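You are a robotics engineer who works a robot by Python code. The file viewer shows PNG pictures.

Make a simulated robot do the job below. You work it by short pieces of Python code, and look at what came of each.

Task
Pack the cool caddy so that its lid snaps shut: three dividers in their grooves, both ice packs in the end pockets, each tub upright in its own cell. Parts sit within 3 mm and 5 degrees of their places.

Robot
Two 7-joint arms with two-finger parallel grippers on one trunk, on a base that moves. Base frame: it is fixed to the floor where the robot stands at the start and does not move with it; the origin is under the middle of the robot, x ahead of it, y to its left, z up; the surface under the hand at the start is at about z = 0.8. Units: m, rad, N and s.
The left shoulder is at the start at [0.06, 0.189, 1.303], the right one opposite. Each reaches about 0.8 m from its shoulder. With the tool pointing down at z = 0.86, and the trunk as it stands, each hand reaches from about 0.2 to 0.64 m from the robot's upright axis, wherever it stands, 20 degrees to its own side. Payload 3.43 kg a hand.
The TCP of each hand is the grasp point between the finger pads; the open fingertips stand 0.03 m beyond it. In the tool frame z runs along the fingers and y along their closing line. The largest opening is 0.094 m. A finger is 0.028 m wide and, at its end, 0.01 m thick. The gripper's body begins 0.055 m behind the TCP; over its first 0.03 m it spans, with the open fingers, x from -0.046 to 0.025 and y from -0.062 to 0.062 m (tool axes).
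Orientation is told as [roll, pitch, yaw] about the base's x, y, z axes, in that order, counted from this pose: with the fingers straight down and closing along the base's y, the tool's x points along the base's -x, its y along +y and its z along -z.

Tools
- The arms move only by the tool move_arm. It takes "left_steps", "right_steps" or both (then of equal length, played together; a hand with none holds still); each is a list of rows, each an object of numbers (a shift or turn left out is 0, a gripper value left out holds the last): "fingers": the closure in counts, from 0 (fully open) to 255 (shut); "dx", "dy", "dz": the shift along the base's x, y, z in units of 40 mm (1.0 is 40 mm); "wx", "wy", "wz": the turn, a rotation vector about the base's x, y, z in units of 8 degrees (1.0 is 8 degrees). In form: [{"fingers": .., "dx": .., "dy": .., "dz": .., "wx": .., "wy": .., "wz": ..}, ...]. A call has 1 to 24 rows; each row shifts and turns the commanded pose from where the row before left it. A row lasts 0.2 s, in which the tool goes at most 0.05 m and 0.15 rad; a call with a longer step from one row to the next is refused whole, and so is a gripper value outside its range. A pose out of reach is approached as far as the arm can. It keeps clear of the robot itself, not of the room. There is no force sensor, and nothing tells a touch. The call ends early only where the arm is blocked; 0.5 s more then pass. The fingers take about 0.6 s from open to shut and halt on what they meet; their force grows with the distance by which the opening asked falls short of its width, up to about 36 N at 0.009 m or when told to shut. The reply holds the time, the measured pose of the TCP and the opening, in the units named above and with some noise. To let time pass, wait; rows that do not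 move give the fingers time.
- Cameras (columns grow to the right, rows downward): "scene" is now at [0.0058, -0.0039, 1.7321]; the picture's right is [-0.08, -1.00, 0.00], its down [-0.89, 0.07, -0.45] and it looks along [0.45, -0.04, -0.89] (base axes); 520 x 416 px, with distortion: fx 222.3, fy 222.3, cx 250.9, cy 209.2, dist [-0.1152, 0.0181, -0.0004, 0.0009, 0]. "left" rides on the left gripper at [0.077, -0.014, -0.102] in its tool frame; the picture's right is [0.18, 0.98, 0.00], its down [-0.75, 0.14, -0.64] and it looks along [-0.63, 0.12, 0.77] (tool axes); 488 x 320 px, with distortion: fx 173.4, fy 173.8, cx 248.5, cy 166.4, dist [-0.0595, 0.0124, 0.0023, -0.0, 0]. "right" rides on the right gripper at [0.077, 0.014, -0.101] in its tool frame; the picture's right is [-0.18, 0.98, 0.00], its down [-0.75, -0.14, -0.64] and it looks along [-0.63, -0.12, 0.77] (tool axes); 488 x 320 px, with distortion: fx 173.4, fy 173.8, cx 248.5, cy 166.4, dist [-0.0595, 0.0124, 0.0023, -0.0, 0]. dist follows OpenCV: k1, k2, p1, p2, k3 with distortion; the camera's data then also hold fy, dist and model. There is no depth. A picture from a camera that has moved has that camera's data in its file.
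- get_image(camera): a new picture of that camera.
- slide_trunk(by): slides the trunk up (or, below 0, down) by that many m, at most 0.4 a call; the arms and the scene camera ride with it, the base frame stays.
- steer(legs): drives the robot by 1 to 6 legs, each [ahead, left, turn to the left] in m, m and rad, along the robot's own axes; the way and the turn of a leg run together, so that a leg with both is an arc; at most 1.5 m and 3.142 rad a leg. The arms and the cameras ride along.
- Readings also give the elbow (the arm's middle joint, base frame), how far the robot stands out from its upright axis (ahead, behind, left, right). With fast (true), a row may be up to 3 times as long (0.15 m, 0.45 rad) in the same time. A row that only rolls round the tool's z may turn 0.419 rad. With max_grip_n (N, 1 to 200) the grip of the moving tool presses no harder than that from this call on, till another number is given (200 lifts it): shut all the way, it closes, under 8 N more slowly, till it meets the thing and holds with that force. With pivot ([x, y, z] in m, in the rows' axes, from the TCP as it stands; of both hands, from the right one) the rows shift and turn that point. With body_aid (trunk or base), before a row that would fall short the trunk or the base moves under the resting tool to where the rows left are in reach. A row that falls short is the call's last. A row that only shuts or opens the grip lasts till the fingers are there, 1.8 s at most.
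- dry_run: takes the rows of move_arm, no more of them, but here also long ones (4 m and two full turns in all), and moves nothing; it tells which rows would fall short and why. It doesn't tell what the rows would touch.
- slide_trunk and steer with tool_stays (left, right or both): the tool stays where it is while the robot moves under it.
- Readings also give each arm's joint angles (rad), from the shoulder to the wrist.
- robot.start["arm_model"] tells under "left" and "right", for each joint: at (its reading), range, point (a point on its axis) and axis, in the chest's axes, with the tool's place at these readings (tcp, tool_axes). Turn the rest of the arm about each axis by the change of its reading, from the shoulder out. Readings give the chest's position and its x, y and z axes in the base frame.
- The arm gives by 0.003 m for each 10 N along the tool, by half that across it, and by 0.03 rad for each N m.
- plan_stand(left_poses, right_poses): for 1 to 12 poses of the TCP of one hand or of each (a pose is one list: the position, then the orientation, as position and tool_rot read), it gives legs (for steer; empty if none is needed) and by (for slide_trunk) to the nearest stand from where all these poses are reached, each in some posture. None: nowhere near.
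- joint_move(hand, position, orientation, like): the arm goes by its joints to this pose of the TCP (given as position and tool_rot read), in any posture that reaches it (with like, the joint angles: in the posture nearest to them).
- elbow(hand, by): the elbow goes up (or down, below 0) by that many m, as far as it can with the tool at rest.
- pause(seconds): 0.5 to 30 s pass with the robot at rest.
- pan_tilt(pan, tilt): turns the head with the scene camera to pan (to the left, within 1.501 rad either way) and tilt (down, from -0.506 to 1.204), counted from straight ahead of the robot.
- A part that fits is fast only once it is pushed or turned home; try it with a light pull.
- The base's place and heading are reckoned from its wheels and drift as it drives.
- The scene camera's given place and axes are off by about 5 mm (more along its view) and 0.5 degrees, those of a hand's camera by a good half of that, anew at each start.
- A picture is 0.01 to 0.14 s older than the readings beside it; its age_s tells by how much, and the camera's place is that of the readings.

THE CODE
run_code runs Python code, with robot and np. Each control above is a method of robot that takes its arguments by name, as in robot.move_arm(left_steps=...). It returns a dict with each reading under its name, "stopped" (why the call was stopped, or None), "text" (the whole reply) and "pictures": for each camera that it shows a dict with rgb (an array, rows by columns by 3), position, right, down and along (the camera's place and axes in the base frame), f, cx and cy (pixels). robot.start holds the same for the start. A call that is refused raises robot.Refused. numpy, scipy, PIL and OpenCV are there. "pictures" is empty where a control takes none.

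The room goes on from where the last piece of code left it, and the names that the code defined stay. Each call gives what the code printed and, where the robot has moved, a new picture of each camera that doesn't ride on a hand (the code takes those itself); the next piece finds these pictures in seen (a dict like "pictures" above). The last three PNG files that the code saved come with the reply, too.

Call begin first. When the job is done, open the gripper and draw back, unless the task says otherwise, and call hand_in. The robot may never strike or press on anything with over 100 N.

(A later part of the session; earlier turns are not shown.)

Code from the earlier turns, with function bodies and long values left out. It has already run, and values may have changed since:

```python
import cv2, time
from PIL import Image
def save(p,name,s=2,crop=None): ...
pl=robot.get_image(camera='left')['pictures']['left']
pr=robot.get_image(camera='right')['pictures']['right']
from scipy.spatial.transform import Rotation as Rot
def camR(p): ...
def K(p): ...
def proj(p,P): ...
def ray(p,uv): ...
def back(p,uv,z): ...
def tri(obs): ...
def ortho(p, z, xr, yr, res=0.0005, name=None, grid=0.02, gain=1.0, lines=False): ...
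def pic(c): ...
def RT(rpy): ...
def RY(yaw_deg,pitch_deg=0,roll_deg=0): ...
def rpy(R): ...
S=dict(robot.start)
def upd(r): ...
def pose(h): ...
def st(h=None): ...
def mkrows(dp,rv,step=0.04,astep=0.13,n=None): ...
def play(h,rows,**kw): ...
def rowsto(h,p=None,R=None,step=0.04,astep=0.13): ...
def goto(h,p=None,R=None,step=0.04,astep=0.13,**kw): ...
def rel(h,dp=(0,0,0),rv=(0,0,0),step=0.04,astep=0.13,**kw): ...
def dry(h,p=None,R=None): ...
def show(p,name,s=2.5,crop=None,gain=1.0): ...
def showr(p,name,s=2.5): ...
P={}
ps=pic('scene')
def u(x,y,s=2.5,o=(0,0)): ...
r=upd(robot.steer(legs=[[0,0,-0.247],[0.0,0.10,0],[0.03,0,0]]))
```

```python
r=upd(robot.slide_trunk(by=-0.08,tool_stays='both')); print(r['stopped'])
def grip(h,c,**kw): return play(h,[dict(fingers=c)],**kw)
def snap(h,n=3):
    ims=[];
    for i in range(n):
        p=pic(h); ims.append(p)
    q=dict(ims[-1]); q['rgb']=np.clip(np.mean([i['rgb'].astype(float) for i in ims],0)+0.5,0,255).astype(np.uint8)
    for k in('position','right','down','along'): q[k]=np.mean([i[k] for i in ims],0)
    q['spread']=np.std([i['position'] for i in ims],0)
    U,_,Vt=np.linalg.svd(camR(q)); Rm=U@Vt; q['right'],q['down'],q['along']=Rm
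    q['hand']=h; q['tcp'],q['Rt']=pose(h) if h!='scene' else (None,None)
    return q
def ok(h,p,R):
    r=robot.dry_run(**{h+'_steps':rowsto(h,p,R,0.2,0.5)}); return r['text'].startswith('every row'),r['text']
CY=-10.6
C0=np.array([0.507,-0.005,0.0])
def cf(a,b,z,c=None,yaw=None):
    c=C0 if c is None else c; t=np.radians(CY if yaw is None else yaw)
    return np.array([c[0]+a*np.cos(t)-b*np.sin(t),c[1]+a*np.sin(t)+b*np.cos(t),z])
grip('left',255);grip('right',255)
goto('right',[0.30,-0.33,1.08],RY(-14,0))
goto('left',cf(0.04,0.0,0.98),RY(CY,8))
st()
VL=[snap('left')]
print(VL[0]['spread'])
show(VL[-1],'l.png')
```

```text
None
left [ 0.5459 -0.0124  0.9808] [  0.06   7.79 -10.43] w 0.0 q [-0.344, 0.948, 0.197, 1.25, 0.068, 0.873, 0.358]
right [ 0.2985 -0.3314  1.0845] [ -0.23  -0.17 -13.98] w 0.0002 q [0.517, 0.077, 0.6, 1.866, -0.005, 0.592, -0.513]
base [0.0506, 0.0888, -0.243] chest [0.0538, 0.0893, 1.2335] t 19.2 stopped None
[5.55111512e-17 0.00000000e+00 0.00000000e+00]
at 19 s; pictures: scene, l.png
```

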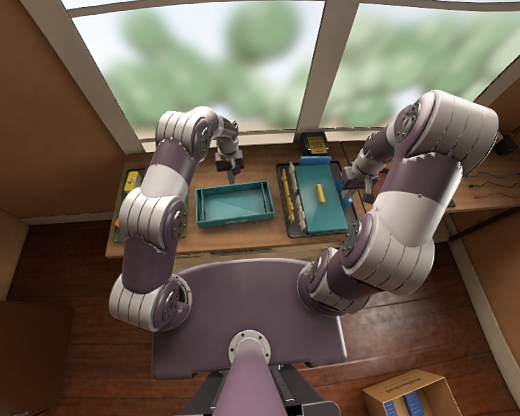

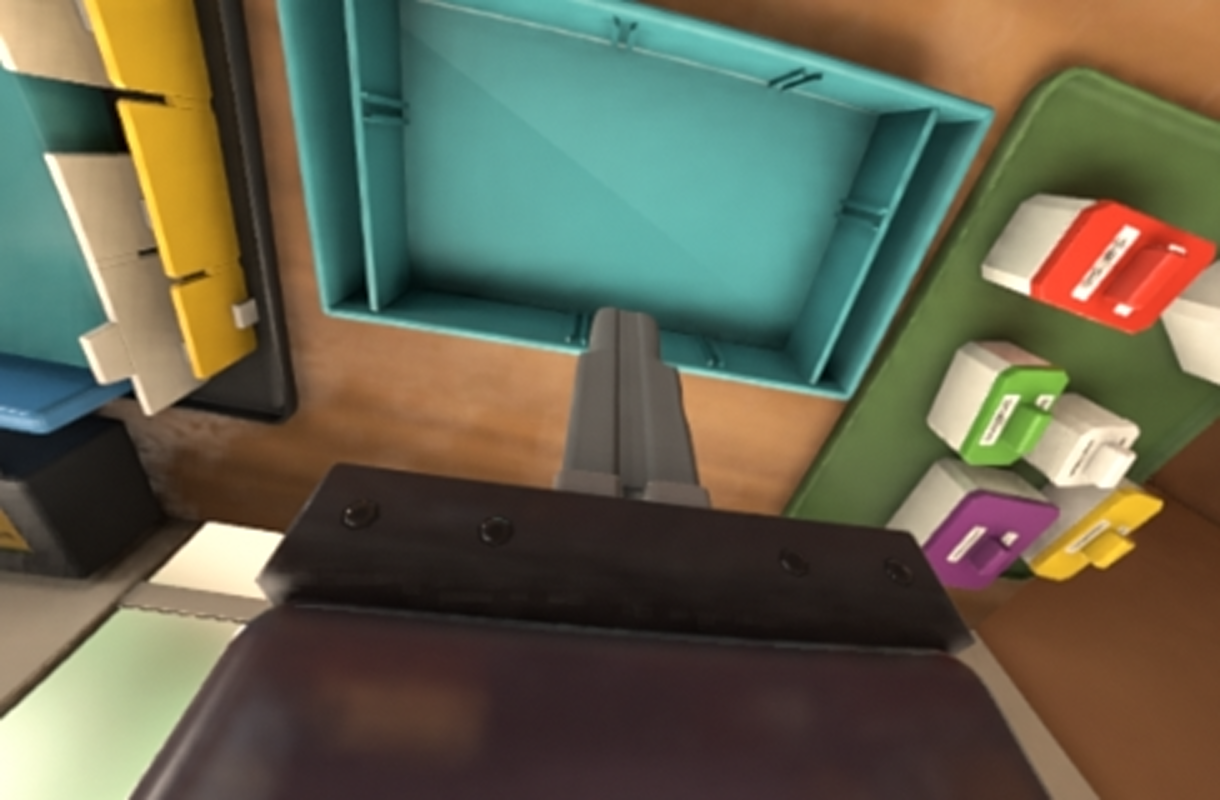

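```python
a=pic('left');b=pic('left');print(np.abs(a['rgb'].astype(int)-b['rgb']).mean())
poses=[(cf(0.0,0.0,1.02),RY(CY,12)),(cf(-0.02,0.0,0.96),RY(CY,15)),(cf(0.0,0.08,0.97),RY(CY-45,8)),(cf(0.0,0.02,0.99),RY(CY-90,0,-15)),(cf(-0.04,0.03,1.0),RY(CY-135,0,0)),
(cf(-0.02,-0.03,0.99),RY(CY+45,8)),(cf(0.0,0.0,1.0),RY(CY+90,10,0)),(cf(-0.05,0.0,1.0),RY(CY+135,5,0))]
for p_,R_ in poses:
    o,t=ok('left',p_,R_)
    if not o: print(t); continue
    goto('left',p_,R_); upd(robot.pause(seconds=0.5)); VL.append(snap('left'))
    print(np.round(pose('left')[0]-p_,4),S['left_joint angles'])
def sheet(ps,name,s=1.5,cols=2,rows=(0,240)):
    ims=[cv2.resize(np.ascontiguousarray(p['rgb'][rows[0]:rows[1]]),None,fx=s,fy=s,interpolation=cv2.INTER_CUBIC) for p in ps]
    while len(ims)%cols: ims.append(np.zeros_like(ims[0]))
    Image.fromarray(np.vstack([np.hstack(ims[i:i+cols]) for i in range(0,len(ims),cols)])).save(name)
sheet(VL[1:],'sh.png')
```

```text
5.1348830259562845
[-0.0017  0.0017 -0.0012] [-0.363, 0.799, 0.222, 1.389, 0.101, 0.922, 0.349]
[ 0.0032 -0.0035 -0.0003] [-0.367, 0.915, 0.264, 1.347, 0.15, 0.857, 0.319]
[-0.0025  0.0001  0.    ] [-0.257, 0.747, 0.351, 1.522, -0.106, 0.651, -0.382]
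[0.0024 0.0011 0.0005] [-0.307, 0.864, 0.248, 1.337, 0.117, 0.937, -1.283]
[-0.0031  0.0012 -0.0011] [-0.377, 0.539, 0.429, 1.703, 0.002, 0.468, -1.925]
left hand would fall short: row 3, 4, 5, 6, 7 (row 3: joint 7 at its end (1 is at the shoulder); short by 0.006 m and 0.332 rad; another posture of the arm reaches the last pose; with body_aid the robot looks for a place from which the rows are in reach)
left hand would fall short: row 3, 4, 5 (row 3: joint 7 at its end (1 is at the shoulder); short by 0.009 m and 0.401 rad; another posture of the arm reaches the last pose; with body_aid the robot looks for a place from which the rows are in reach)
left hand would fall short: row 4 (row 4: joint 3, 7 at its end (1 is at the shoulder); short by 0.005 m and 0.332 rad; another posture of the arm reaches the last pose; with body_aid the robot looks for a place from which the rows are in reach)
at 29 s; pictures: scene, sh.png
```

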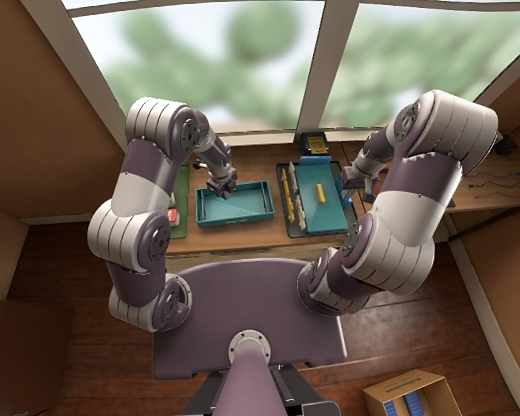

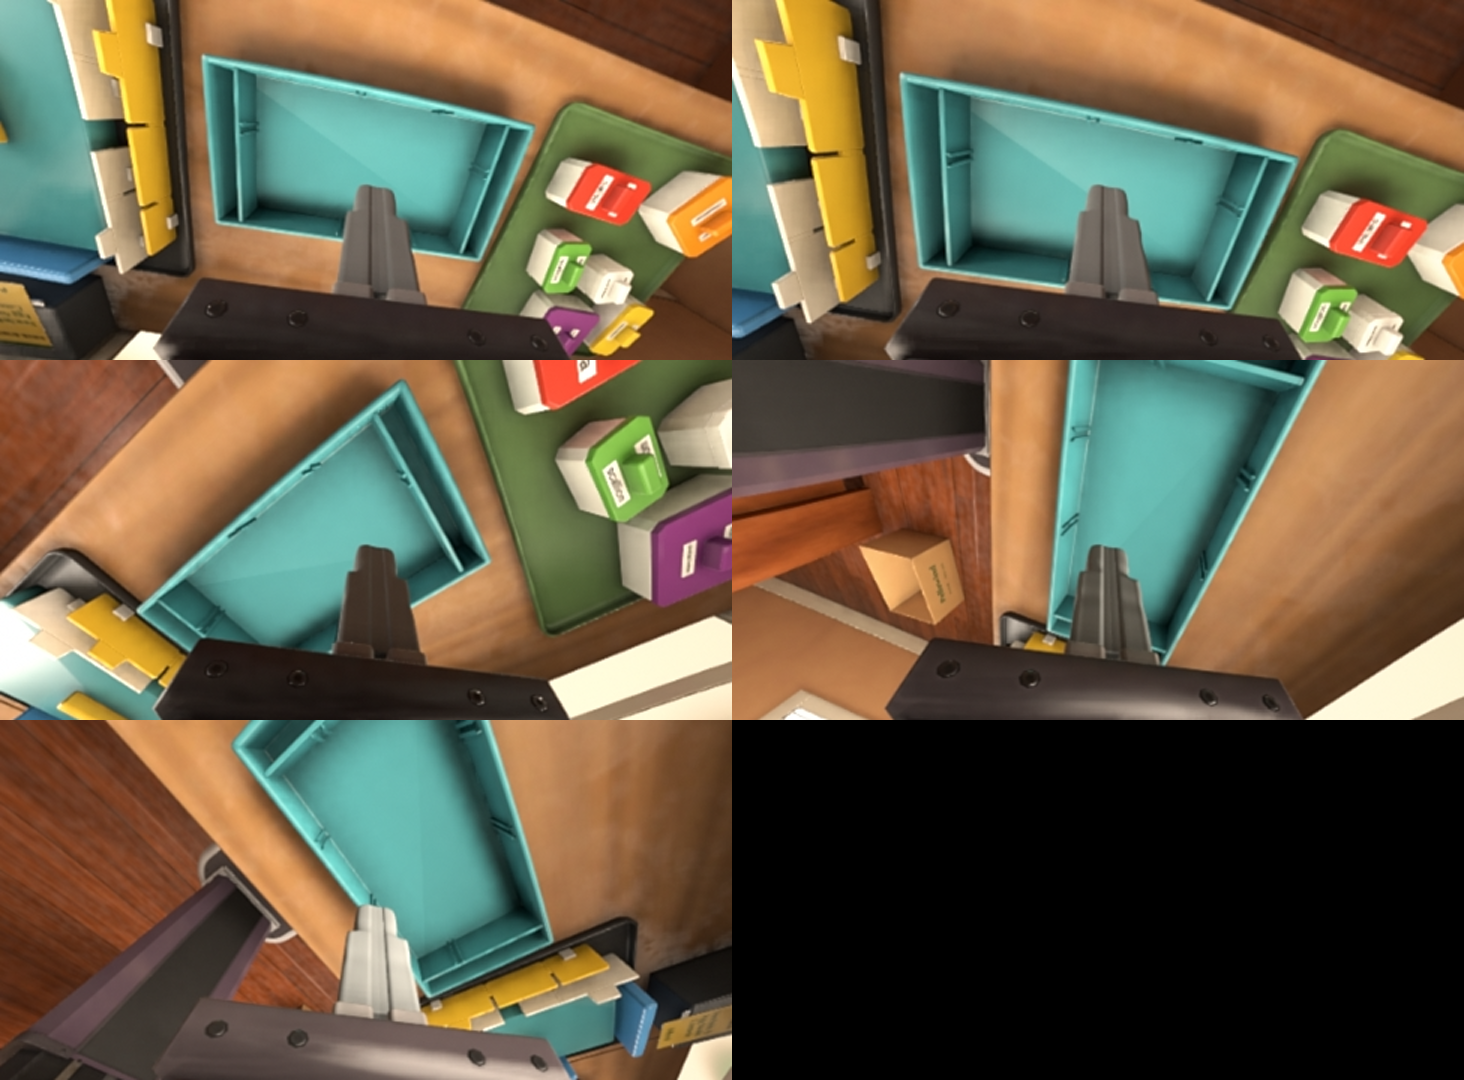

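```python
def survey(h,poses,L,n=4):
    for p_,R_ in poses:
        o,t=ok(h,p_,R_)
        if not o: print(t); continue
        goto(h,p_,R_); upd(robot.pause(seconds=0.7)); L.append(snap(h,n))
        print(np.round(pose(h)[0]-p_,4),S[h+'_joint angles'])
goto('left',cf(-0.04,0.03,1.0),RY(CY-40))
survey('left',[(cf(-0.02,-0.03,0.99),RY(CY+45,8)),(cf(0.0,0.0,1.0),RY(CY+90,10,0)),(cf(-0.05,0.0,1.0),RY(CY+135,5,0))],VL)
goto('left',cf(-0.1,0.15,1.05),RY(CY+20))
goto('left',[0.40,0.38,1.05],RY(CY))
VR=[]
goto('right',cf(-0.05,-0.05,1.02),RY(CY))
survey('right',[(cf(0.0,0.0,1.02),RY(CY,12)),(cf(-0.02,0.0,0.96),RY(CY,15)),(cf(0.04,0.0,0.98),RY(CY,8)),(cf(0.0,-0.06,0.97),RY(CY+45,8)),(cf(0.0,-0.02,0.99),RY(CY+90,0,15)),(cf(-0.04,-0.03,1.0),RY(CY+135,0,0))],VR)
goto('right',cf(-0.04,-0.03,1.0),RY(CY+40))
survey('right',[(cf(-0.02,0.03,0.99),RY(CY-45,8)),(cf(0.0,0.0,1.0),RY(CY-90,10,0)),(cf(-0.05,0.0,1.0),RY(CY-135,5,0))],VR)
goto('right',cf(-0.05,-0.05,1.02),RY(CY-20))
sheet(VL[6:],'sh.png');sheet(VR,'sh2.png',1.1,3)
```

```text
[-0.001  -0.0013  0.0006] [-0.428, 0.721, 0.346, 1.484, 0.209, 0.639, 1.1]
[-0.0006  0.0007 -0.0016] [-0.323, 0.653, 0.363, 1.574, 0.344, 0.503, 1.655]
[0.0014 0.0004 0.0007] [-0.443, 0.559, 0.358, 1.794, 0.07, 0.344, 2.796]
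[-0.0011 -0.0006 -0.0053] [-0.435, 0.874, 0.213, 1.29, 0.094, 0.963, 0.314]
[ 0.0013 -0.0026  0.0031] [-0.438, 0.956, 0.26, 1.278, 0.124, 0.887, 0.288]
[ 0.0011 -0.0004 -0.001 ] [-0.419, 1.021, 0.176, 1.126, 0.061, 0.953, 0.326]
[-0.002   0.0008  0.0006] [-0.375, 0.812, 0.325, 1.408, -0.087, 0.724, -0.405]
[ 0.0006 -0.001  -0.0002] [-0.391, 0.969, 0.138, 1.311, 0.105, 0.974, -1.311]
[-0.0007  0.0014  0.0019] [-0.443, 0.639, 0.314, 1.698, 0.005, 0.489, -1.979]
[-0.0007  0.     -0.0004] [-0.494, 0.789, 0.255, 1.475, 0.206, 0.677, 1.056]
[0.0004 0.0016 0.0015] [-0.398, 0.728, 0.267, 1.545, 0.314, 0.567, 1.644]
[-0.0007  0.     -0.0022] [-0.51, 0.611, 0.3, 1.768, 0.063, 0.382, 2.749]
at 78 s; pictures: scene, sh.png, sh2.png
```

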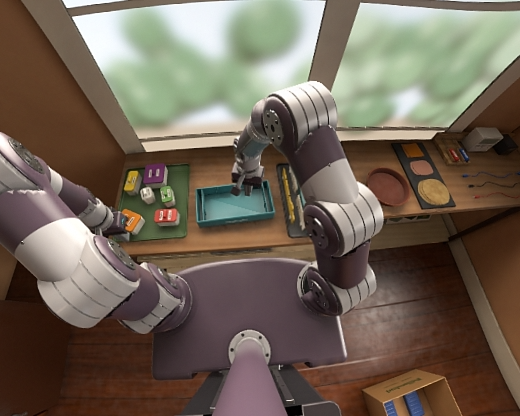

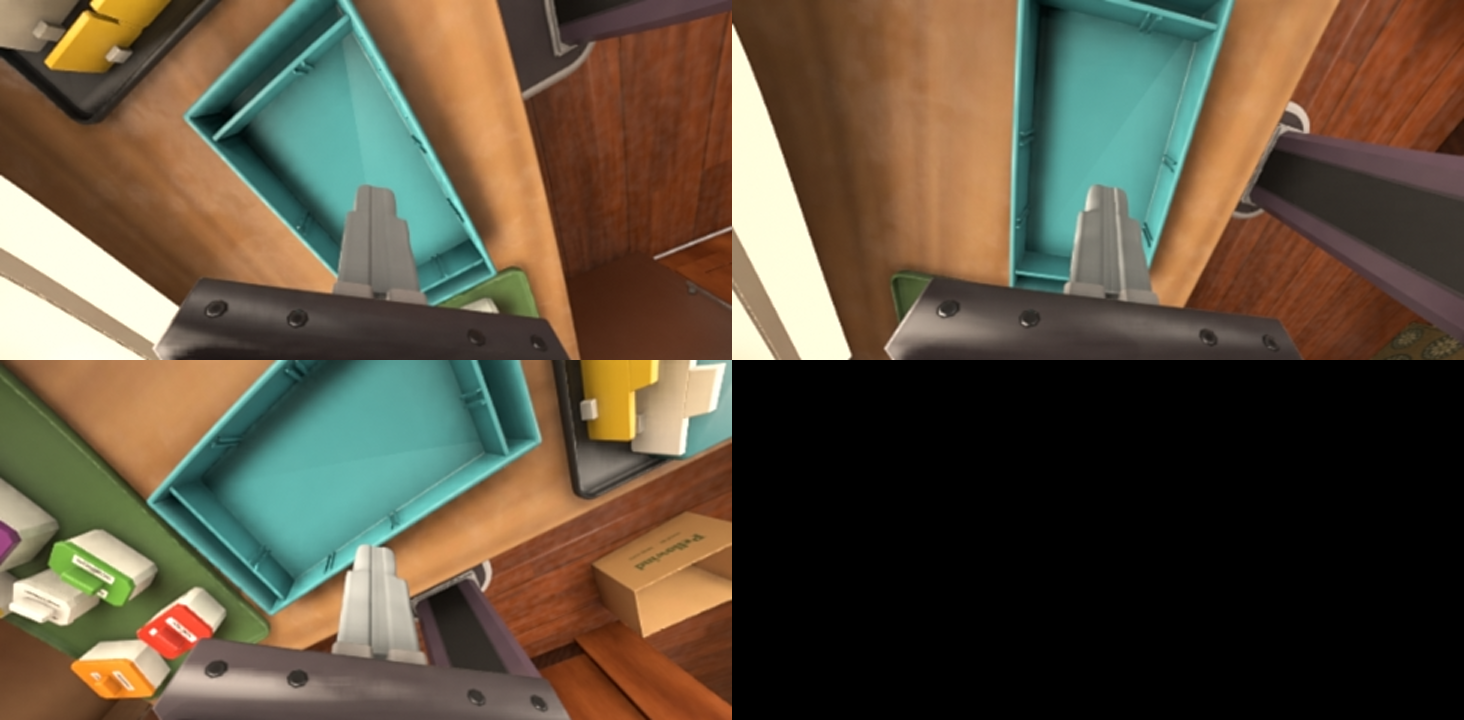

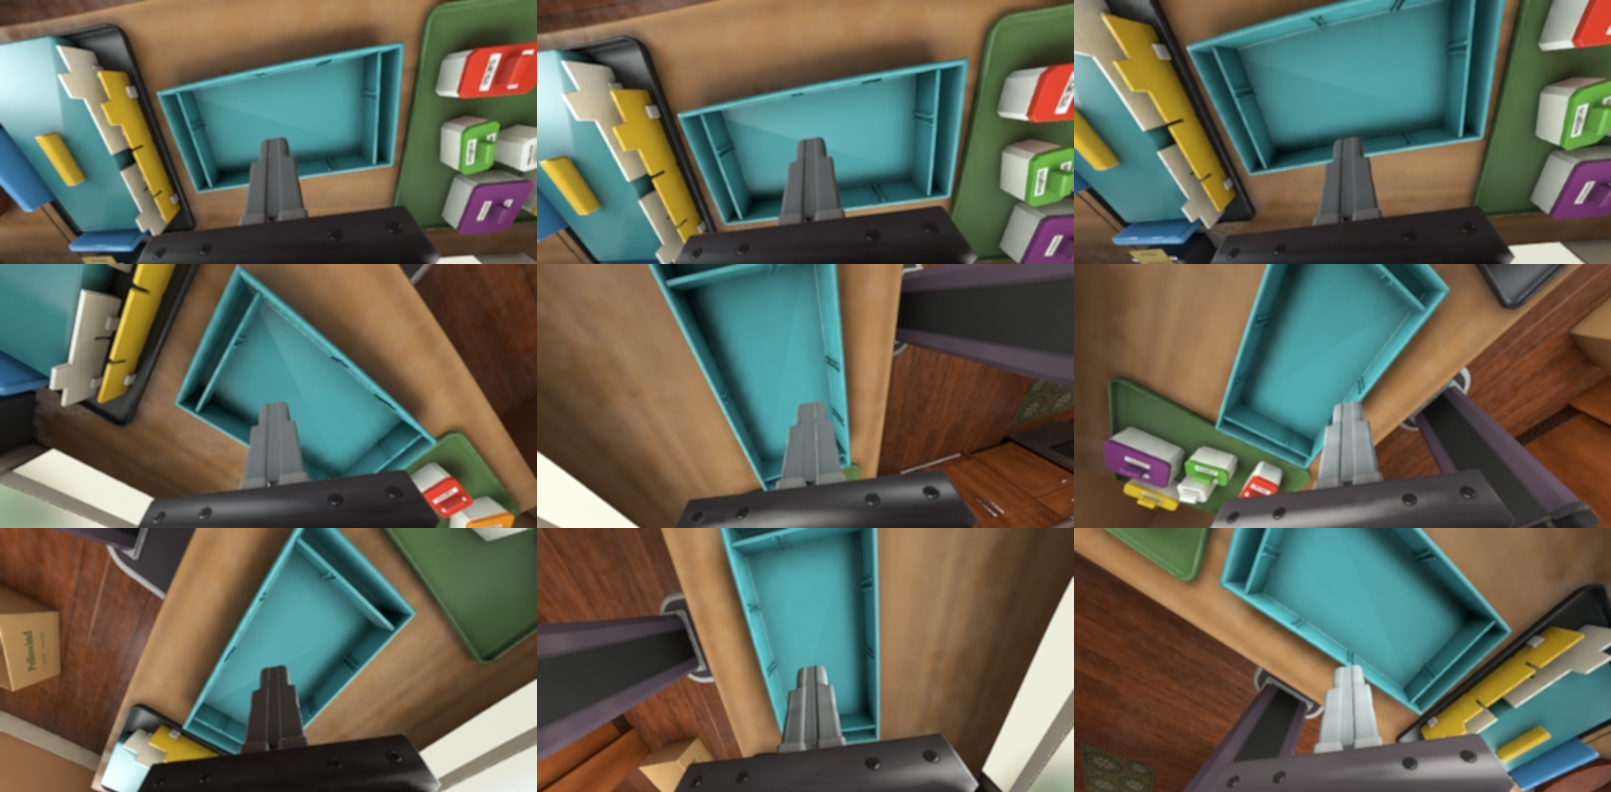

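```python
from scipy.optimize import least_squares
from scipy.ndimage import map_coordinates
CAL={'left':np.zeros(6),'right':np.zeros(6)}
def cor(p,c=None):
    c=CAL[p['hand']] if c is None else c
    q=dict(p); Rm=camR(p); q['position']=p['position']+Rm.T@c[:3]
    q['right'],q['down'],q['along']=Rot.from_rotvec(c[3:]).as_matrix()@Rm
    return q
def lin(rgb): return (rgb/255.)**2.2
def tealsig(p):
    a=p['rgb'].astype(float); return a[...,1]-a[...,0]
def handmask(h):
    m=np.zeros((320,488),np.uint8)
    if h=='left': pts=[(232,118),(268,120),(290,200),(370,208),(400,260),(440,320),(40,320),(98,230),(130,180),(216,188)]
    else: pts=[(230,121),(266,118),(284,190),(372,182),(406,232),(460,320),(75,320),(110,258),(134,208),(212,200)]
    cv2.fillPoly(m,[np.array(pts)],1); return cv2.dilate(m,np.ones((7,7)))>0
HM={h:handmask(h) for h in('left','right')}
def rimpts(g):
    cx,cy,yaw,W,L,z=g; t=np.radians(yaw); e1=np.array([np.cos(t),np.sin(t),0]); e2=np.array([-np.sin(t),np.cos(t),0]); c=np.array([cx,cy,z])
    return [(c+e1*W/2,e2,e1,L),(c-e1*W/2,e2,-e1,L),(c+e2*L/2,e1,e2,W),(c-e2*L/2,e1,-e2,W)]
def findedges(p,g,rad=5,mask=True):
    q=cor(p); sig=tealsig(p); out=[]
    for k,(m,d,n,l) in enumerate(rimpts(g)):
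        if (q['position']-m)@n>-0.004: continue
        for s in np.arange(-l/2+0.01,l/2-0.009,0.008):
            X=m+d*s; a=proj(q,X); b=proj(q,X+d*0.002); o=proj(q,X+n*0.002)
            if not(8<a[0]<480 and 8<a[1]<312) or (mask is not False and (HM[p['hand']] if mask is True else mask)[int(a[1]),int(a[0])]): continue
            tt=(b-a)/np.linalg.norm(b-a); nn=np.array([-tt[1],tt[0]]); nn*=np.sign(nn@(o-a))
            ts=np.arange(-rad-2,rad+2.01,0.25)
            pr_=np.mean([map_coordinates(sig,[a[1]+ts*nn[1]+j*tt[1],a[0]+ts*nn[0]+j*tt[0]],order=1) for j in(-1,0,1)],0)
            gr=np.gradient(pr_); i=np.argmin(gr[8:-8])+8
            hi=pr_[i-8];lo=pr_[i+8]
            if hi<25 or lo>-5: continue
            w=np.clip(-gr[i-7:i+8],0,None)**2; t0=(w*ts[i-7:i+8]).sum()/w.sum()
            out.append((k,a+nn*t0))
    return out
def edgeres(q,g,E):
    if not E: return np.zeros(0)
    ks=np.array([e[0] for e in E]); d=ray(q,np.array([e[1] for e in E])); rp=rimpts(g); res=np.zeros(len(E))
    for k,(m,dd,n,l) in enumerate(rp):
        N=np.cross(m-q['position'],dd); N/=np.linalg.norm(N); N*=np.sign(N@n)
        res[ks==k]=d[ks==k]@N*173
    return res
G=np.array([0.507,-0.005,-10.6,0.156,0.315,0.861])
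V=VL+VR
for it,rad in enumerate((8,5,3)):
    EE=[findedges(p,G,rad) for p in V]
    def f(x):
        g=x[:6]; cs={'left':x[6:12],'right':x[12:18]}
        r=[edgeres(cor(p,cs[p['hand']]),g,E) for p,E in zip(V,EE)]
        pri=x[6:]/np.tile([.003]*3+[.005]*3,2)*1.5
        return np.concatenate(r+[pri])
    s=least_squares(f,np.r_[G,CAL['left'],CAL['right']],loss='soft_l1',f_scale=0.5,x_scale=np.r_[.001,.001,.3,.001,.001,.001,[.001]*12])
    G=s.x[:6];CAL['left']=s.x[6:12];CAL['right']=s.x[12:]
    print(np.round(G,4),np.round(s.x[6:]*1000,2),np.std(s.fun),len(s.fun))
for p,E in zip(V,EE):
    r=edgeres(cor(p),G,E); ks=np.array([e[0] for e in E])
    print(p['hand'],[ (k,int((ks==k).sum()),round(float(np.median(r[ks==k])),2)) for k in range(4) if (ks==k).any()])
```

```text
[ 5.10500e-01 -3.40000e-03 -1.10801e+01  1.62900e-01  3.21600e-01
  8.57600e-01] [ -2.35   1.32  -0.21   2.68 -10.11  -8.88  -0.24  -0.6   -0.95   0.3
   5.81  -1.14] 0.5105426998042035 1178
[ 5.10500e-01 -3.40000e-03 -1.10995e+01  1.62800e-01  3.21500e-01
  8.57700e-01] [ -2.45   1.32  -0.16   2.74 -10.33  -9.34   0.09  -0.61  -0.96   0.27
   6.71  -0.74] 0.5059119365957323 1191
[ 5.10500e-01 -3.40000e-03 -1.11278e+01  1.62800e-01  3.21500e-01
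  8.57500e-01] [-2.36  1.26 -0.05  2.66 -9.97 -9.68  0.04 -0.58 -0.79 -0.07  6.81 -1.24] 0.504362622455851 1188
left [(0, 27, 0.25), (1, 17, -0.17), (2, 12, -0.33), (3, 15, 0.75)]
left [(0, 22, -0.28), (1, 38, 0.17), (2, 18, -0.27), (3, 18, 0.61)]
left [(1, 38, 0.13), (2, 5, -0.11), (3, 18, 0.38)]
left [(0, 8, -0.03), (1, 37, -0.18), (2, 18, -2.28), (3, 6, 0.59)]
left [(0, 34, 0.14), (1, 33, -0.15)]
left [(0, 26, 0.3), (1, 16, -0.25)]
left [(0, 23, -0.62), (1, 35, 0.2), (3, 13, -0.2)]
left [(0, 30, 0.22), (1, 26, -0.2)]
left [(0, 18, -0.63), (1, 29, 0.21), (2, 7, -0.77), (3, 6, 0.77)]
right [(0, 23, -0.3), (1, 30, 0.15), (2, 18, 0.06), (3, 18, 0.1)]
right [(1, 26, 0.37), (2, 16, 0.64), (3, 18, -0.56)]
right [(0, 27, 0.46), (1, 16, -0.6), (2, 15, 0.51), (3, 18, -0.08)]
right [(0, 11, 0.75), (1, 26, -0.41), (3, 17, -0.77)]
right [(0, 34, -0.01), (1, 32, 0.03)]
right [(0, 26, -0.06), (1, 16, 0.12), (3, 2, -0.59)]
right [(0, 22, 0.04), (1, 35, 0.13), (2, 13, 0.78)]
right [(0, 31, -0.95), (1, 28, 0.44)]
right [(0, 19, 0.16), (1, 28, -0.4), (2, 6, 0.72), (3, 12, -0.57)]
at 78 s; pictures: none, as the robot has not moved
```

```python
def cor(p,c=None):
    c=CAL[p['hand']] if c is None else c
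    q=dict(p); Rm=camR(p); q['position']=p['position']+Rm.T@c[:3]
    q['right'],q['down'],q['along']=Rot.from_rotvec(c[3:6]).as_matrix()@Rm
    if len(c)>6:
        q['f']=p['f']*(1+c[6]);q['fy']=p['fy']*(1+c[6]+c[7]);q['cx']=p['cx']+c[8]*173;q['cy']=p['cy']+c[9]*173
        q['dist']=np.array(p['dist'])+np.array([c[10],0,0,0,0])
    return q
def f2(x):
    g=x[:6]; cs={'left':x[6:17],'right':x[17:28]}
    r=[edgeres(cor(p,cs[p['hand']]),g,E) for p,E in zip(V,EE)]
    pri=x[6:]/np.tile([.003]*3+[.005]*3+[.01,.003,.01,.01,.01],2)*1.5
    return np.concatenate(r+[pri])
s2=least_squares(f2,np.r_[G,CAL['left'],np.zeros(5),CAL['right'],np.zeros(5)],loss='soft_l1',f_scale=0.5,x_scale=np.r_[.001,.001,.3,.001,.001,.001,[.001]*22])
print(np.round(s2.x[:6],4),np.round(s2.x[6:17]*1000,2),np.round(s2.x[17:]*1000,2),np.std(s2.fun))
def overlay(p,segs,name=None,s=3,crop=None,col=(255,0,0),pts=None,raw=False):
    q=p if raw else cor(p); im=p['rgb']; o=np.array([0,0])
    if crop: im=im[crop[1]:crop[3],crop[0]:crop[2]]; o=np.array(crop[:2])
    im=cv2.resize(np.ascontiguousarray(im),None,fx=s,fy=s,interpolation=cv2.INTER_CUBIC)
    for a,b in segs:
        X=np.linspace(a,b,20); uv=(proj(q,X)-o+0.5)*s-0.5
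        if (uv<-5000).any(): continue
        cv2.polylines(im,[np.round(uv*16).astype(np.int32)],False,col,1,cv2.LINE_AA,4)
    if pts is not None:
        for a in pts: cv2.circle(im,tuple(np.round(((a-o+0.5)*s-0.5)).astype(int)),1,(255,255,0),-1)
    if name: Image.fromarray(im).save(name)
    return im
def rimsegs(g): return [(m-d*l/2,m+d*l/2) for m,d,n,l in rimpts(g)]
overlay(V[3],rimsegs(G),'o1.png',4,(70,0,360,220),pts=[e[1] for e in EE[3]])
overlay(V[16],rimsegs(G),'o2.png',4,(70,0,360,220),pts=[e[1] for e in EE[16]])
```

```text
[ 5.10500e-01 -3.50000e-03 -1.11403e+01  1.62900e-01  3.21200e-01
  8.58100e-01] [ -1.73   0.5   -1.36  -0.43 -11.01  -9.61   3.46   0.61   3.86  -7.43
   2.17] [ -1.66  -0.86  -2.34   0.45  12.58  -1.83   2.69   1.43 -13.46  -1.3
   1.52] 0.4842003805327155
at 78 s; pictures: o1.png, o2.png
```

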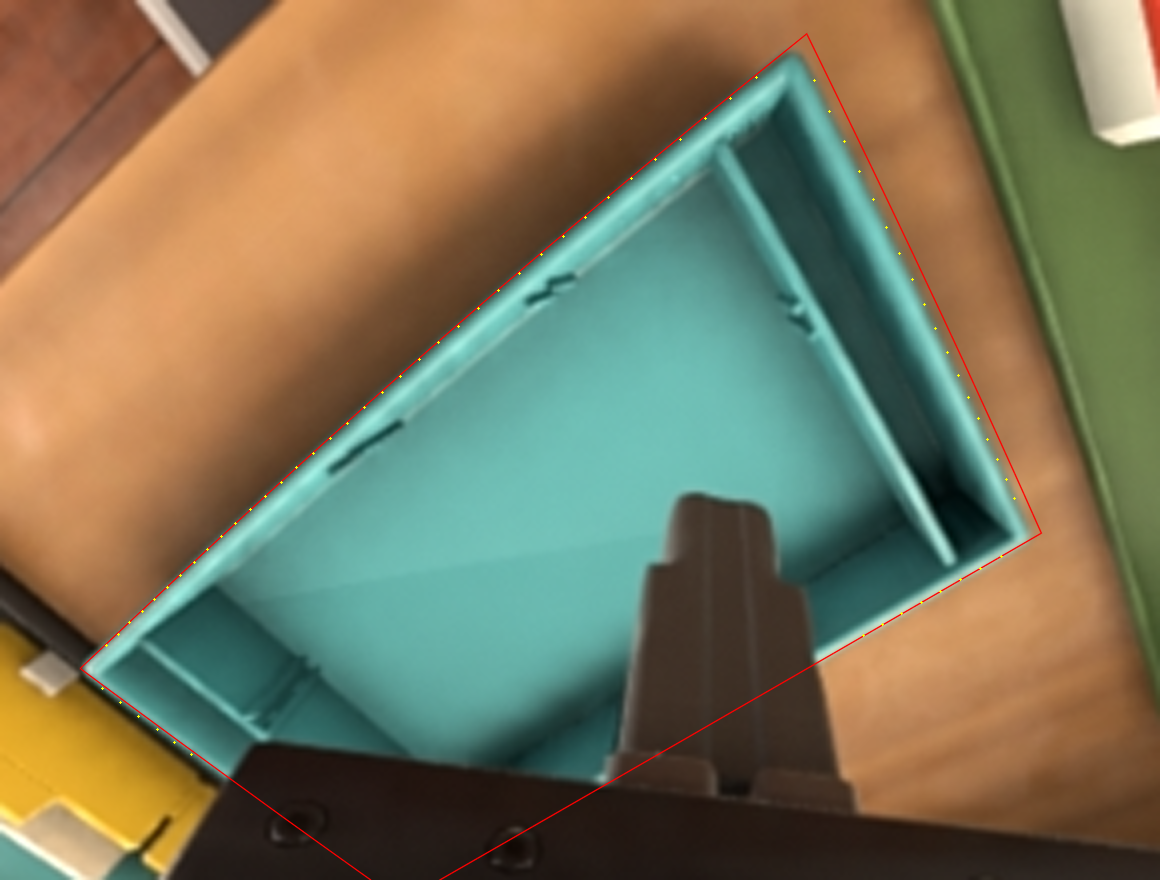

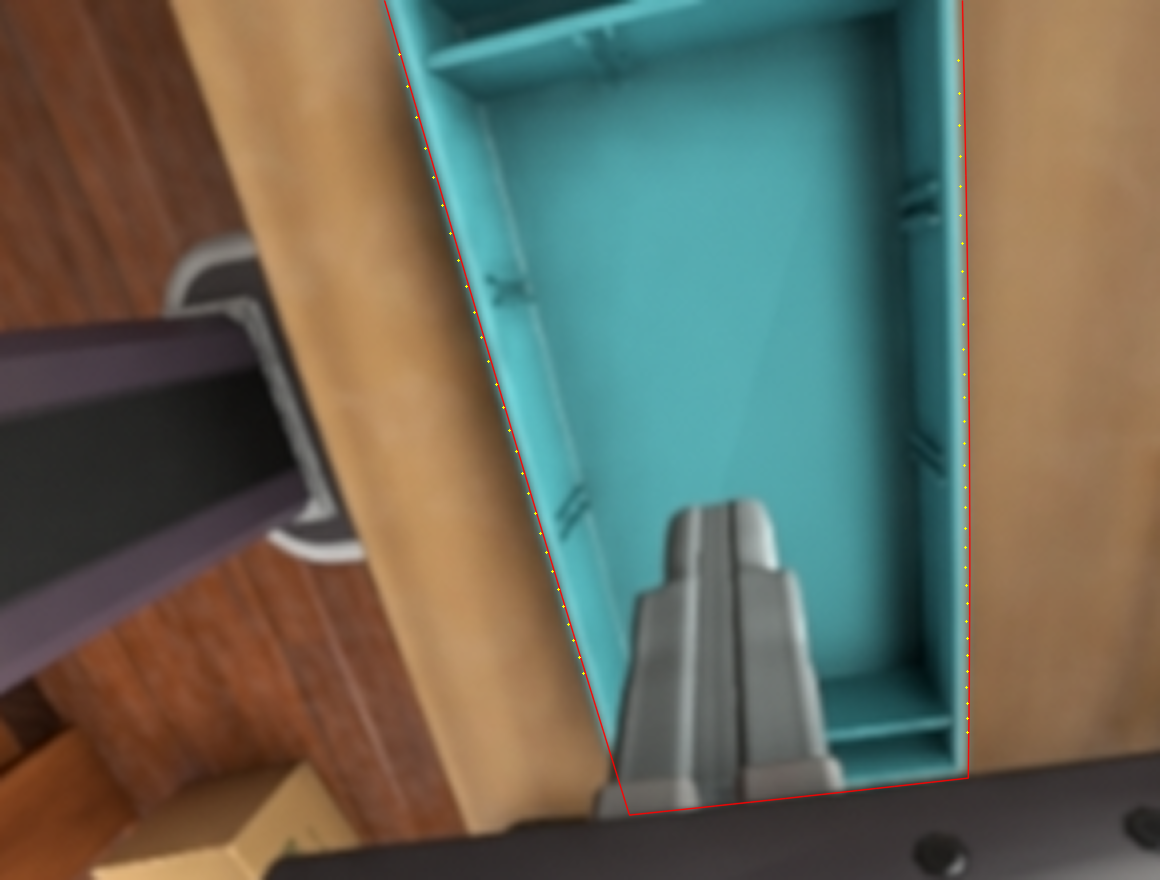

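```python
for p in V:
    print(p['hand'],np.round(p['Rt'].T@(p['position']-p['tcp'])*1000,2),np.round(p['Rt'].T@p['along'],4),np.round(p['Rt'].T@p['right'],4))
def findedges(p,g,rad=5,mask=True,gam=1.0):
    q=cor(p); im=(p['rgb']/255.)**gam; out=[]
    for k,(m,d,n,l) in enumerate(rimpts(g)):
        if (q['position']-m)@n>-0.004: continue
        for s in np.arange(-l/2+0.01,l/2-0.009,0.008):
            X=m+d*s; a=proj(q,X); b=proj(q,X+d*0.002); o=proj(q,X+n*0.002)
            if not(8<a[0]<480 and 8<a[1]<312) or (mask is not False and (HM[p['hand']] if mask is True else mask)[int(a[1]),int(a[0])]): continue
            tt=(b-a)/np.linalg.norm(b-a); nn=np.array([-tt[1],tt[0]]); nn*=np.sign(nn@(o-a))
            ts=np.arange(-rad-3,rad+3.01,0.25)
            c=np.stack([np.mean([map_coordinates(im[...,ch],[a[1]+ts*nn[1]+j*tt[1],a[0]+ts*nn[0]+j*tt[0]],order=1) for j in(-1,0,1)],0) for ch in range(3)],1)
            gr=np.gradient(c[:,1]-c[:,0]); i=np.argmin(gr[12:-12])+12
            T=c[i-12:i-8].mean(0);Wd=c[i+9:i+13].mean(0)
            if T[1]<1.25**gam*T[0] or Wd[0]<1.15**gam*Wd[1]: continue
            al=np.linalg.lstsq(np.stack([T,Wd],1),c[i-10:i+11].T,rcond=None)[0][1]
            t0=ts[i+10]+0.125-al.sum()*0.25
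            out.append((k,a+nn*t0))
    return out
for gam in (1.0,2.2):
    EE=[findedges(p,G,4,gam=gam) for p in V]
    s=least_squares(f,np.r_[G,CAL['left'],CAL['right']],loss='soft_l1',f_scale=0.5,x_scale=np.r_[.001,.001,.3,.001,.001,.001,[.001]*12])
    print(gam,np.round(s.x[:6],4),np.round(s.x[6:]*1000,2),np.std(s.fun),len(s.fun))
    for p,E in zip(V,EE):
        r=edgeres(cor(p,s.x[6:12] if p['hand']=='left' else s.x[12:]),s.x[:6],E); ks=np.array([e[0] for e in E])
        print(p['hand'],[ (k,int((ks==k).sum()),round(float(np.median(r[ks==k])),2),round(float(np.std(r[ks==k])),2)) for k in range(4) if (ks==k).any()])
```

```text
left [  77.59  -16.38 -101.94] [-0.6302  0.1181  0.7674] [1.853e-01 9.827e-01 9.000e-04]
left [  76.63  -16.75 -101.24] [-0.6285  0.1174  0.7689] [0.1857 0.9826 0.0017]
left [  77.97  -13.77 -100.44] [-0.6324  0.1182  0.7656] [0.1865 0.9825 0.0023]
left [  76.55  -14.11 -101.05] [-0.6315  0.1184  0.7663] [ 0.1829  0.9831 -0.0011]
left [  78.1   -13.51 -100.86] [-0.6345  0.1167  0.7641] [0.1826 0.9832 0.0015]
left [  78.27  -12.41 -101.66] [-0.6294  0.1199  0.7678] [ 0.1859  0.9826 -0.0011]
left [  77.77  -13.51 -100.14] [-0.6307  0.1174  0.7671] [1.832e-01 9.831e-01 2.000e-04]
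left [  77.65  -15.59 -101.81] [-0.6306  0.1175  0.7671] [0.1846 0.9828 0.0012]
left [  78.1   -12.74 -101.38] [-0.6303  0.1187  0.7673] [ 0.1838  0.983  -0.0011]
right [  75.88   14.97 -102.49] [-0.6298 -0.1159  0.7681] [-0.1833  0.983  -0.002 ]
right [  76.73   16.32 -100.82] [-0.6317 -0.1174  0.7663] [-1.827e-01  9.832e-01  1.000e-04]
right [  75.54   16.47 -103.2 ] [-0.6321 -0.1175  0.7659] [-0.181   0.9835  0.0014]
right [  75.86   14.31 -103.1 ] [-0.6312 -0.1176  0.7667] [-1.839e-01  9.829e-01 -6.000e-04]
right [  75.07   15.06 -101.4 ] [-0.6332 -0.119   0.7648] [-1.846e-01  9.828e-01  1.000e-04]
right [  76.95   14.43 -101.25] [-0.6302 -0.1187  0.7673] [-0.1864  0.9825 -0.0011]
right [  78.72   15.49 -102.13] [-0.6331 -0.1182  0.765 ] [-1.838e-01  9.830e-01 -3.000e-04]
right [  77.96   14.32 -100.03] [-0.63   -0.1193  0.7674] [-0.1839  0.9829  0.0019]
right [  78.84   14.   -103.69] [-0.6292 -0.1197  0.768 ] [-1.879e-01  9.822e-01 -8.000e-04]
1.0 [ 5.10100e-01 -3.20000e-03 -1.10655e+01  1.63800e-01  3.22400e-01
  8.56700e-01] [ -2.87   0.46  -0.52   6.18 -11.57  -9.83   0.35  -0.95  -1.14   2.06
   7.39  -0.38] 0.5432087284549093 1207
left [(0, 27, 0.15, 0.19), (1, 17, -0.3, 0.09), (2, 10, -0.33, 0.11), (3, 15, 0.8, 0.08)]
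left [(0, 22, -0.42, 0.34), (1, 38, 0.18, 0.13), (2, 18, -0.33, 0.16), (3, 18, 0.59, 0.13)]
left [(1, 38, 0.11, 0.12), (2, 5, -0.15, 0.09), (3, 18, 0.52, 0.16)]
left [(0, 8, -0.01, 0.13), (1, 37, -0.19, 0.14), (2, 18, -2.34, 0.18), (3, 6, 1.43, 0.1)]
left [(0, 34, 0.13, 0.17), (1, 33, -0.19, 0.19)]
left [(0, 26, 0.38, 0.23), (1, 16, -0.18, 0.12)]
left [(0, 23, -0.73, 0.18), (1, 35, 0.24, 0.12), (3, 13, -0.17, 0.05)]
left [(0, 30, 0.24, 0.14), (1, 26, -0.2, 0.08)]
left [(0, 18, -0.57, 0.06), (1, 29, 0.2, 0.22), (2, 5, -1.01, 0.22), (3, 6, 0.62, 0.04)]
right [(0, 23, -0.27, 0.28), (1, 38, 0.18, 0.16), (2, 18, 0.06, 0.08), (3, 18, 0.06, 0.09)]
right [(1, 31, 0.38, 0.16), (2, 15, 0.71, 0.13), (3, 18, -0.54, 0.12)]
right [(0, 27, 0.52, 0.27), (1, 16, -0.75, 0.07), (2, 15, 0.52, 0.1), (3, 18, -0.1, 0.15)]
right [(0, 11, 0.64, 0.12), (1, 36, -0.36, 0.12), (3, 17, -0.77, 0.18)]
right [(0, 34, 0.04, 0.28), (1, 32, 0.15, 0.23)]
right [(0, 26, 0.01, 0.21), (1, 16, 0.24, 0.1), (3, 2, -0.77, 0.07)]
right [(0, 22, 0.0, 0.11), (1, 36, 0.12, 0.13), (2, 13, 0.75, 0.06)]
right [(0, 31, -0.81, 0.27), (1, 28, 0.45, 0.1)]
right [(0, 19, 0.2, 0.09), (1, 28, -0.37, 0.16), (2, 6, 0.79, 0.07), (3, 12, -0.74, 0.21)]
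2.2 [ 5.10200e-01 -3.50000e-03 -1.12419e+01  1.61900e-01  3.20300e-01
  8.53700e-01] [ -0.13  -0.63   2.89   4.09  -2.85 -10.07  -1.79  -3.98   1.47   6.29
   3.48  -4.73] 0.645487294300506 928
left [(0, 27, 0.52, 0.13), (1, 16, -0.01, 0.1), (2, 10, -0.07, 0.44), (3, 15, 0.69, 0.1)]
left [(0, 22, -0.16, 0.21), (1, 12, 0.25, 0.15), (2, 18, -0.41, 0.56), (3, 18, 0.59, 0.14)]
left [(1, 16, 0.75, 0.28), (2, 5, -0.5, 0.51), (3, 18, 0.44, 0.2)]
left [(0, 8, 0.31, 0.11), (1, 25, -0.24, 0.36), (2, 18, -1.44, 0.14), (3, 6, 0.51, 0.46)]
left [(0, 34, 0.02, 0.1), (1, 32, -0.32, 1.03)]
left [(0, 26, 0.23, 0.07), (1, 16, -0.45, 0.44)]
left [(0, 23, -0.52, 0.2), (1, 16, 0.28, 0.35), (3, 13, -0.2, 0.06)]
left [(0, 30, 0.06, 0.22), (1, 26, -0.43, 0.5)]
left [(0, 18, -0.62, 0.08), (1, 29, 0.28, 0.44), (2, 5, -1.1, 0.43), (3, 6, 0.67, 0.2)]
right [(0, 23, -0.09, 0.19), (1, 1, -0.04, 0.0), (2, 18, 0.13, 0.11), (3, 18, 0.07, 0.18)]
right [(1, 2, 0.67, 0.1), (2, 11, 0.56, 0.12), (3, 18, -0.56, 0.21)]
right [(0, 27, 0.6, 0.22), (1, 5, -0.31, 0.04), (2, 14, 0.47, 0.07), (3, 18, -0.19, 0.4)]
right [(0, 11, 1.08, 0.07), (1, 4, -0.23, 0.06), (3, 17, -0.27, 0.17)]
right [(0, 34, -0.14, 0.28), (1, 25, 0.0, 0.26)]
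right [(0, 26, 0.1, 0.13), (1, 3, -0.16, 0.09), (3, 2, -1.32, 0.12)]
right [(0, 22, -0.08, 0.15), (1, 6, 0.13, 0.23), (2, 13, 1.06, 0.06)]
right [(0, 31, -1.28, 0.16), (1, 10, 0.48, 0.18)]
right [(0, 19, 0.18, 0.07), (1, 12, -0.14, 0.15), (2, 6, 1.32, 0.04), (3, 12, -1.09, 0.53)]
at 78 s; pictures: none, as the robot has not moved
```

```python
A=[];B=[];I=[];Cc=[]
for i in range(12):
    upd(robot.pause(seconds=0.5)); p=pic('right')
    A.append(np.r_[S['right_position'],S['right_tool_rot']]); B.append(np.r_[p['position'],p['along'],p['right']]); I.append(p['rgb']); Cc.append(np.r_[S['chest position'],S['right_joint angles']])
A=np.array(A);B=np.array(B)
np.set_printoptions(suppress=True,linewidth=200)
print(np.round((A-A.mean(0))*1000,2));print(np.round((B-B.mean(0))*1000,2)); print(np.round((np.array(Cc)-np.mean(Cc,0))*1000,1))
g0=cv2.cvtColor(I[0],cv2.COLOR_RGB2GRAY)[10:110,100:400].astype(np.float32)
for im in I[1:]:
    g1=cv2.cvtColor(im,cv2.COLOR_RGB2GRAY)[10:110,100:400].astype(np.float32)
    w=np.eye(2,3,dtype=np.float32); _,w=cv2.findTransformECC(g0,g1,w,cv2.MOTION_TRANSLATION); print(np.round(w[:,2],2),end=' ')
```

```text
[[ 0.06 -0.06 -0.23  0.08  1.5   0.17]
 [-0.24  0.04  0.07  0.08  1.5   0.17]
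 [-0.14  0.04  0.07  0.08  1.5   0.17]
 [ 0.06 -0.06 -0.03 -0.92 -0.5  -1.83]
 [ 0.16 -0.06 -0.03  0.08 -0.5   0.17]
 [ 0.06  0.04 -0.03  0.08 -0.5   0.17]
 [-0.14  0.04  0.07  0.08 -0.5   0.17]
 [-0.14  0.04  0.07  0.08 -0.5   0.17]
 [-0.04  0.04  0.07  0.08 -0.5   0.17]
 [ 0.16 -0.06 -0.03  0.08 -0.5   0.17]
 [ 0.16 -0.06 -0.03  0.08 -0.5   0.17]
 [ 0.06  0.04 -0.03  0.08 -0.5   0.17]]
[[ 0.02 -0.02 -0.23  0.35  0.22  0.05 -0.39  0.31  0.06]
 [-0.18  0.08  0.07  0.15  0.02  0.05  0.01  0.01  0.06]
 [-0.08 -0.02  0.07  0.05 -0.08  0.05  0.01  0.01  0.06]
 [ 0.02 -0.02 -0.03 -0.15 -0.08 -0.05  0.11 -0.09 -0.04]
 [ 0.22 -0.02 -0.03 -0.15  0.02 -0.05  0.01 -0.09 -0.04]
 [ 0.12 -0.02 -0.03 -0.05  0.02 -0.05  0.01  0.01 -0.04]
 [-0.08  0.08  0.07  0.05  0.02  0.05  0.01  0.01 -0.04]
 [-0.18  0.08  0.07  0.05 -0.08  0.05  0.01  0.01  0.06]
 [-0.08 -0.02  0.07  0.05 -0.08  0.05  0.11 -0.09  0.06]
 [ 0.12 -0.02 -0.03 -0.15  0.02 -0.05  0.11 -0.09 -0.04]
 [ 0.12 -0.02 -0.03 -0.15  0.02 -0.05  0.01  0.01 -0.04]
 [ 0.02 -0.02 -0.03 -0.05  0.02 -0.05  0.01  0.01 -0.04]]
[[-0.1  0.  -0.   0.   1.   0.  -1.  -0.4  0.  -1. ]
 [-0.1  0.  -0.   0.  -1.   0.   1.  -0.4  0.   1. ]
 [ 0.   0.  -0.   0.  -1.   0.   1.  -0.4  0.   1. ]
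 [ 0.1  0.  -0.   0.  -1.   0.   1.  -0.4  0.   1. ]
 [ 0.   0.  -0.   0.   1.   0.  -1.   0.6  0.  -1. ]
 [ 0.   0.  -0.   0.   1.   0.  -1.   0.6  0.  -1. ]
 [-0.1  0.  -0.   0.  -1.   0.   1.  -0.4  0.   1. ]
 [ 0.   0.  -0.   0.  -1.   0.   1.  -0.4  0.   1. ]
 [ 0.   0.  -0.   0.  -1.   0.   1.  -0.4  0.   1. ]
 [ 0.1  0.  -0.   0.   1.   0.  -1.   0.6  0.  -1. ]
 [ 0.   0.  -0.   0.   1.   0.  -1.   0.6  0.  -1. ]
 [-0.1  0.  -0.   0.   1.   0.  -1.   0.6  0.  -1. ]]
[-0.01  0.14] [-0.03  0.03] [-0.06 -0.07] [-0.07 -0.08] [-0.06 -0.01] [-0.02  0.1 ] [-0.03  0.1 ] [-0.02 -0.01] [-0.05 -0.09] [-0.05 -0.08] [-0.01  0.06]
at 84 s; pictures: scene
```

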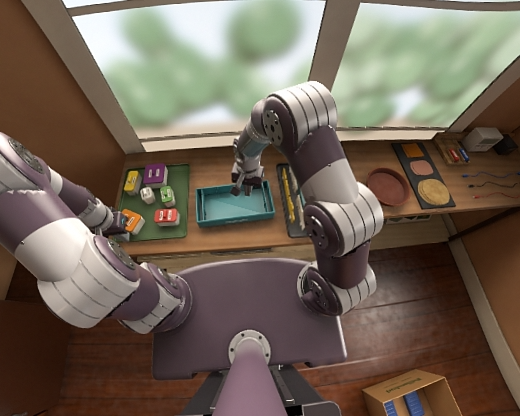

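```python
EXT={}
for h,L in(('left',VL),('right',VR)):
    t=np.mean([p['Rt'].T@(p['position']-p['tcp']) for p in L],0); M=np.mean([camR(p)@p['Rt'] for p in L],0); U,_,Vt=np.linalg.svd(M); EXT[h]=(t,U@Vt); print(h,t)
def mix(p,w,wr=None):
    wr=w if wr is None else wr
    t,M=EXT[p['hand']]; q=dict(p); pos=p['tcp']+p['Rt']@t; R2=M@p['Rt'].T; R1=camR(p)
    q['position']=(1-w)*p['position']+w*pos
    q['right'],q['down'],q['along']=Rot.from_rotvec(wr*Rot.from_matrix(R2@R1.T).as_rotvec()).as_matrix()@R1
    return q
EE=[findedges(p,G,4,gam=1.0) for p in V]
V0=list(V)
for w,wr in((0,0),(0.5,0.5),(1,1),(1,0),(0,1),(-0.5,-0.5)):
    V=[mix(p,w,wr) for p in V0]
    s=least_squares(f,np.r_[G,CAL['left'],CAL['right']],loss='soft_l1',f_scale=0.5,x_scale=np.r_[.001,.001,.3,.001,.001,.001,[.001]*12])
    print(w,wr,np.round(s.x[:6],4),np.round(s.x[6:]*1000,2),np.std(s.fun).round(3),s.cost)
V=V0
```

```text
left [ 0.07762703 -0.01430994 -0.1011693 ]
right [ 0.07683876  0.01504091 -0.10201095]
0 0 [  0.5101  -0.0032 -11.0655   0.1638   0.3224   0.8567] [ -2.87   0.46  -0.52   6.18 -11.57  -9.83   0.35  -0.95  -1.14   2.06   7.39  -0.38] 0.543 106.00551286137886
0.5 0.5 [  0.5097  -0.0033 -11.0274   0.1632   0.3213   0.8563] [-0.87  0.5   0.73  3.26 -6.45 -5.52 -1.09 -1.1   0.22  0.27  3.36 -1.79] 0.371 57.98151634324902
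1 1 [  0.5094  -0.0033 -10.9746   0.1626   0.32     0.8561] [ 0.55  0.68  1.77  0.42 -3.03 -1.73 -2.41 -1.05  1.34 -1.34 -0.53 -2.56] 0.42 79.97867297274604
1 0 [  0.5093  -0.0033 -11.096    0.162    0.3189   0.8563] [ 0.82 -0.58  2.09  5.23 -1.61 -3.55 -1.98 -1.55  1.9  -0.17  1.43 -4.4 ] 0.439 86.96139559410074
0 1 [  0.5101  -0.0032 -10.8903   0.1644   0.3236   0.8564] [ -3.09   1.91  -0.79   0.25 -13.16  -7.13  -0.51  -0.31  -1.71   0.04   3.84   1.1 ] 0.539 99.56780430052316
-0.5 -0.5 [  0.5105  -0.0031 -11.0946   0.1645   0.3235   0.8574] [ -4.56   0.77  -2.02   8.39 -15.67 -13.36   1.63  -0.52  -2.76   3.54  10.9    0.81] 0.804 195.45641967451263
at 84 s; pictures: none, as the robot has not moved
```

```python
V=[mix(p,0.6) for p in V0]
def pert(q,d):
    q=dict(q); Rm=camR(q); q['position']=q['position']+d[:3]
    q['right'],q['down'],q['along']=Rm@Rot.from_rotvec(d[3:6]).as_matrix().T
    return q
nV=len(V)
def f3(x):
    g=x[:6]; cs={'left':x[6:12],'right':x[12:18]}; D=x[18:].reshape(nV,6)
    r=[edgeres(pert(cor(p,cs[p['hand']]),d),g,E)/0.4 for p,E,d in zip(V,EE,D)]
    return np.concatenate(r+[x[6:18]/np.tile([.002]*3+[.004]*3,2),(D/np.array([.0006]*3+[.0012]*3)).ravel()])
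s=least_squares(f3,np.r_[G,CAL['left'],CAL['right'],np.zeros(6*nV)],x_scale=np.r_[.001,.001,.3,.001,.001,.001,[.001]*(12+6*nV)])
G=s.x[:6].copy();CAL['left']=s.x[6:12].copy();CAL['right']=s.x[12:18].copy();D=s.x[18:].reshape(nV,6)
print(np.round(G,4),np.round(s.x[6:18]*1000,2),np.std(s.fun)); print(np.round(D.std(0)*1000,2))
cov=np.linalg.inv(s.jac.T@s.jac); print(np.round(np.sqrt(np.diag(cov))[:18]*1000,2))
Q=[pert(cor(p),d) for p,d in zip(V,D)]
C0=np.array([G[0],G[1],0]);CY=G[2]
def plane(q,O,eu,ev,ur,vr,res=0.0003,grid=0.01,gain=1.0,norm=False):
    # picture right = eu from ur[0] to ur[1]; picture up = ev
    us=np.arange(ur[0],ur[1],res*np.sign(ur[1]-ur[0])); vs=np.arange(vr[1],vr[0],-res)
    X=np.asarray(O)+us[None,:,None]*np.asarray(eu)+vs[:,None,None]*np.asarray(ev)
    uv=proj(q,X).astype(np.float32)
    im=cv2.remap(np.ascontiguousarray(q['rgb']),uv[...,0],uv[...,1],cv2.INTER_CUBIC)
    if norm:
        g=im.astype(float); lo,hi=np.percentile(g.mean(2),(1,99)); im=np.clip((g-lo)/(hi-lo)*200+20,0,255).astype(np.uint8)
    if gain!=1: im=np.clip(255*(im/255.)**(1/gain),0,255).astype(np.uint8)
    if grid:
        gu=np.arange(np.ceil(min(ur)/grid-1e-6),np.floor(max(ur)/grid+1e-6)+1)*grid; gv=np.arange(np.ceil(vr[0]/grid-1e-6),np.floor(vr[1]/grid+1e-6)+1)*grid
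        for a in gu:
            c=int(round(abs(a-ur[0])/res)); cv2.putText(im,'%d'%round(a*1000),(c-12,12),0,0.35,(255,255,0),1)
            for b in gv: cv2.circle(im,(c,int(round((vr[1]-b)/res))),1,(255,0,255),-1)
        for b in gv: cv2.putText(im,'%d'%round(b*1000),(0,int(round((vr[1]-b)/res))+4),0,0.35,(255,255,0),1)
    return im
def axes(yaw): t=np.radians(yaw); return np.array([np.cos(t),np.sin(t),0]),np.array([-np.sin(t),np.cos(t),0])
EZ=np.array([0,0,1.])
def sv(im,name): Image.fromarray(im).save(name)
def top(q,z,ar,br,res=0.0003,grid=0.01,c=None,yaw=None,**kw):
    c=C0 if c is None else c; e1,e2=axes(CY if yaw is None else yaw)
    return plane(q,[c[0],c[1],z],e2,e1,(br[1],br[0]),ar,res,grid,**kw)
sv(np.vstack([top(Q[i],G[5],(-0.09,0.09),(-0.17,0.17)) for i in (0,11)]),'o1.png')
```

```text
[  0.5095  -0.0032 -10.9982   0.1622   0.3199   0.8579] [-0.59  1.2   0.71  1.25 -6.39 -5.32 -1.79 -0.14  0.36 -2.5   1.14 -2.28] 0.36619612067848095
[0.34 0.36 0.33 0.86 0.47 0.71]
[  0.2    0.24 132.93   0.67   1.31   1.5    0.5    0.79   1.05   1.57   1.76   2.1    0.55   0.79   1.04   1.53   1.88   2.17]
at 84 s; pictures: o1.png
```

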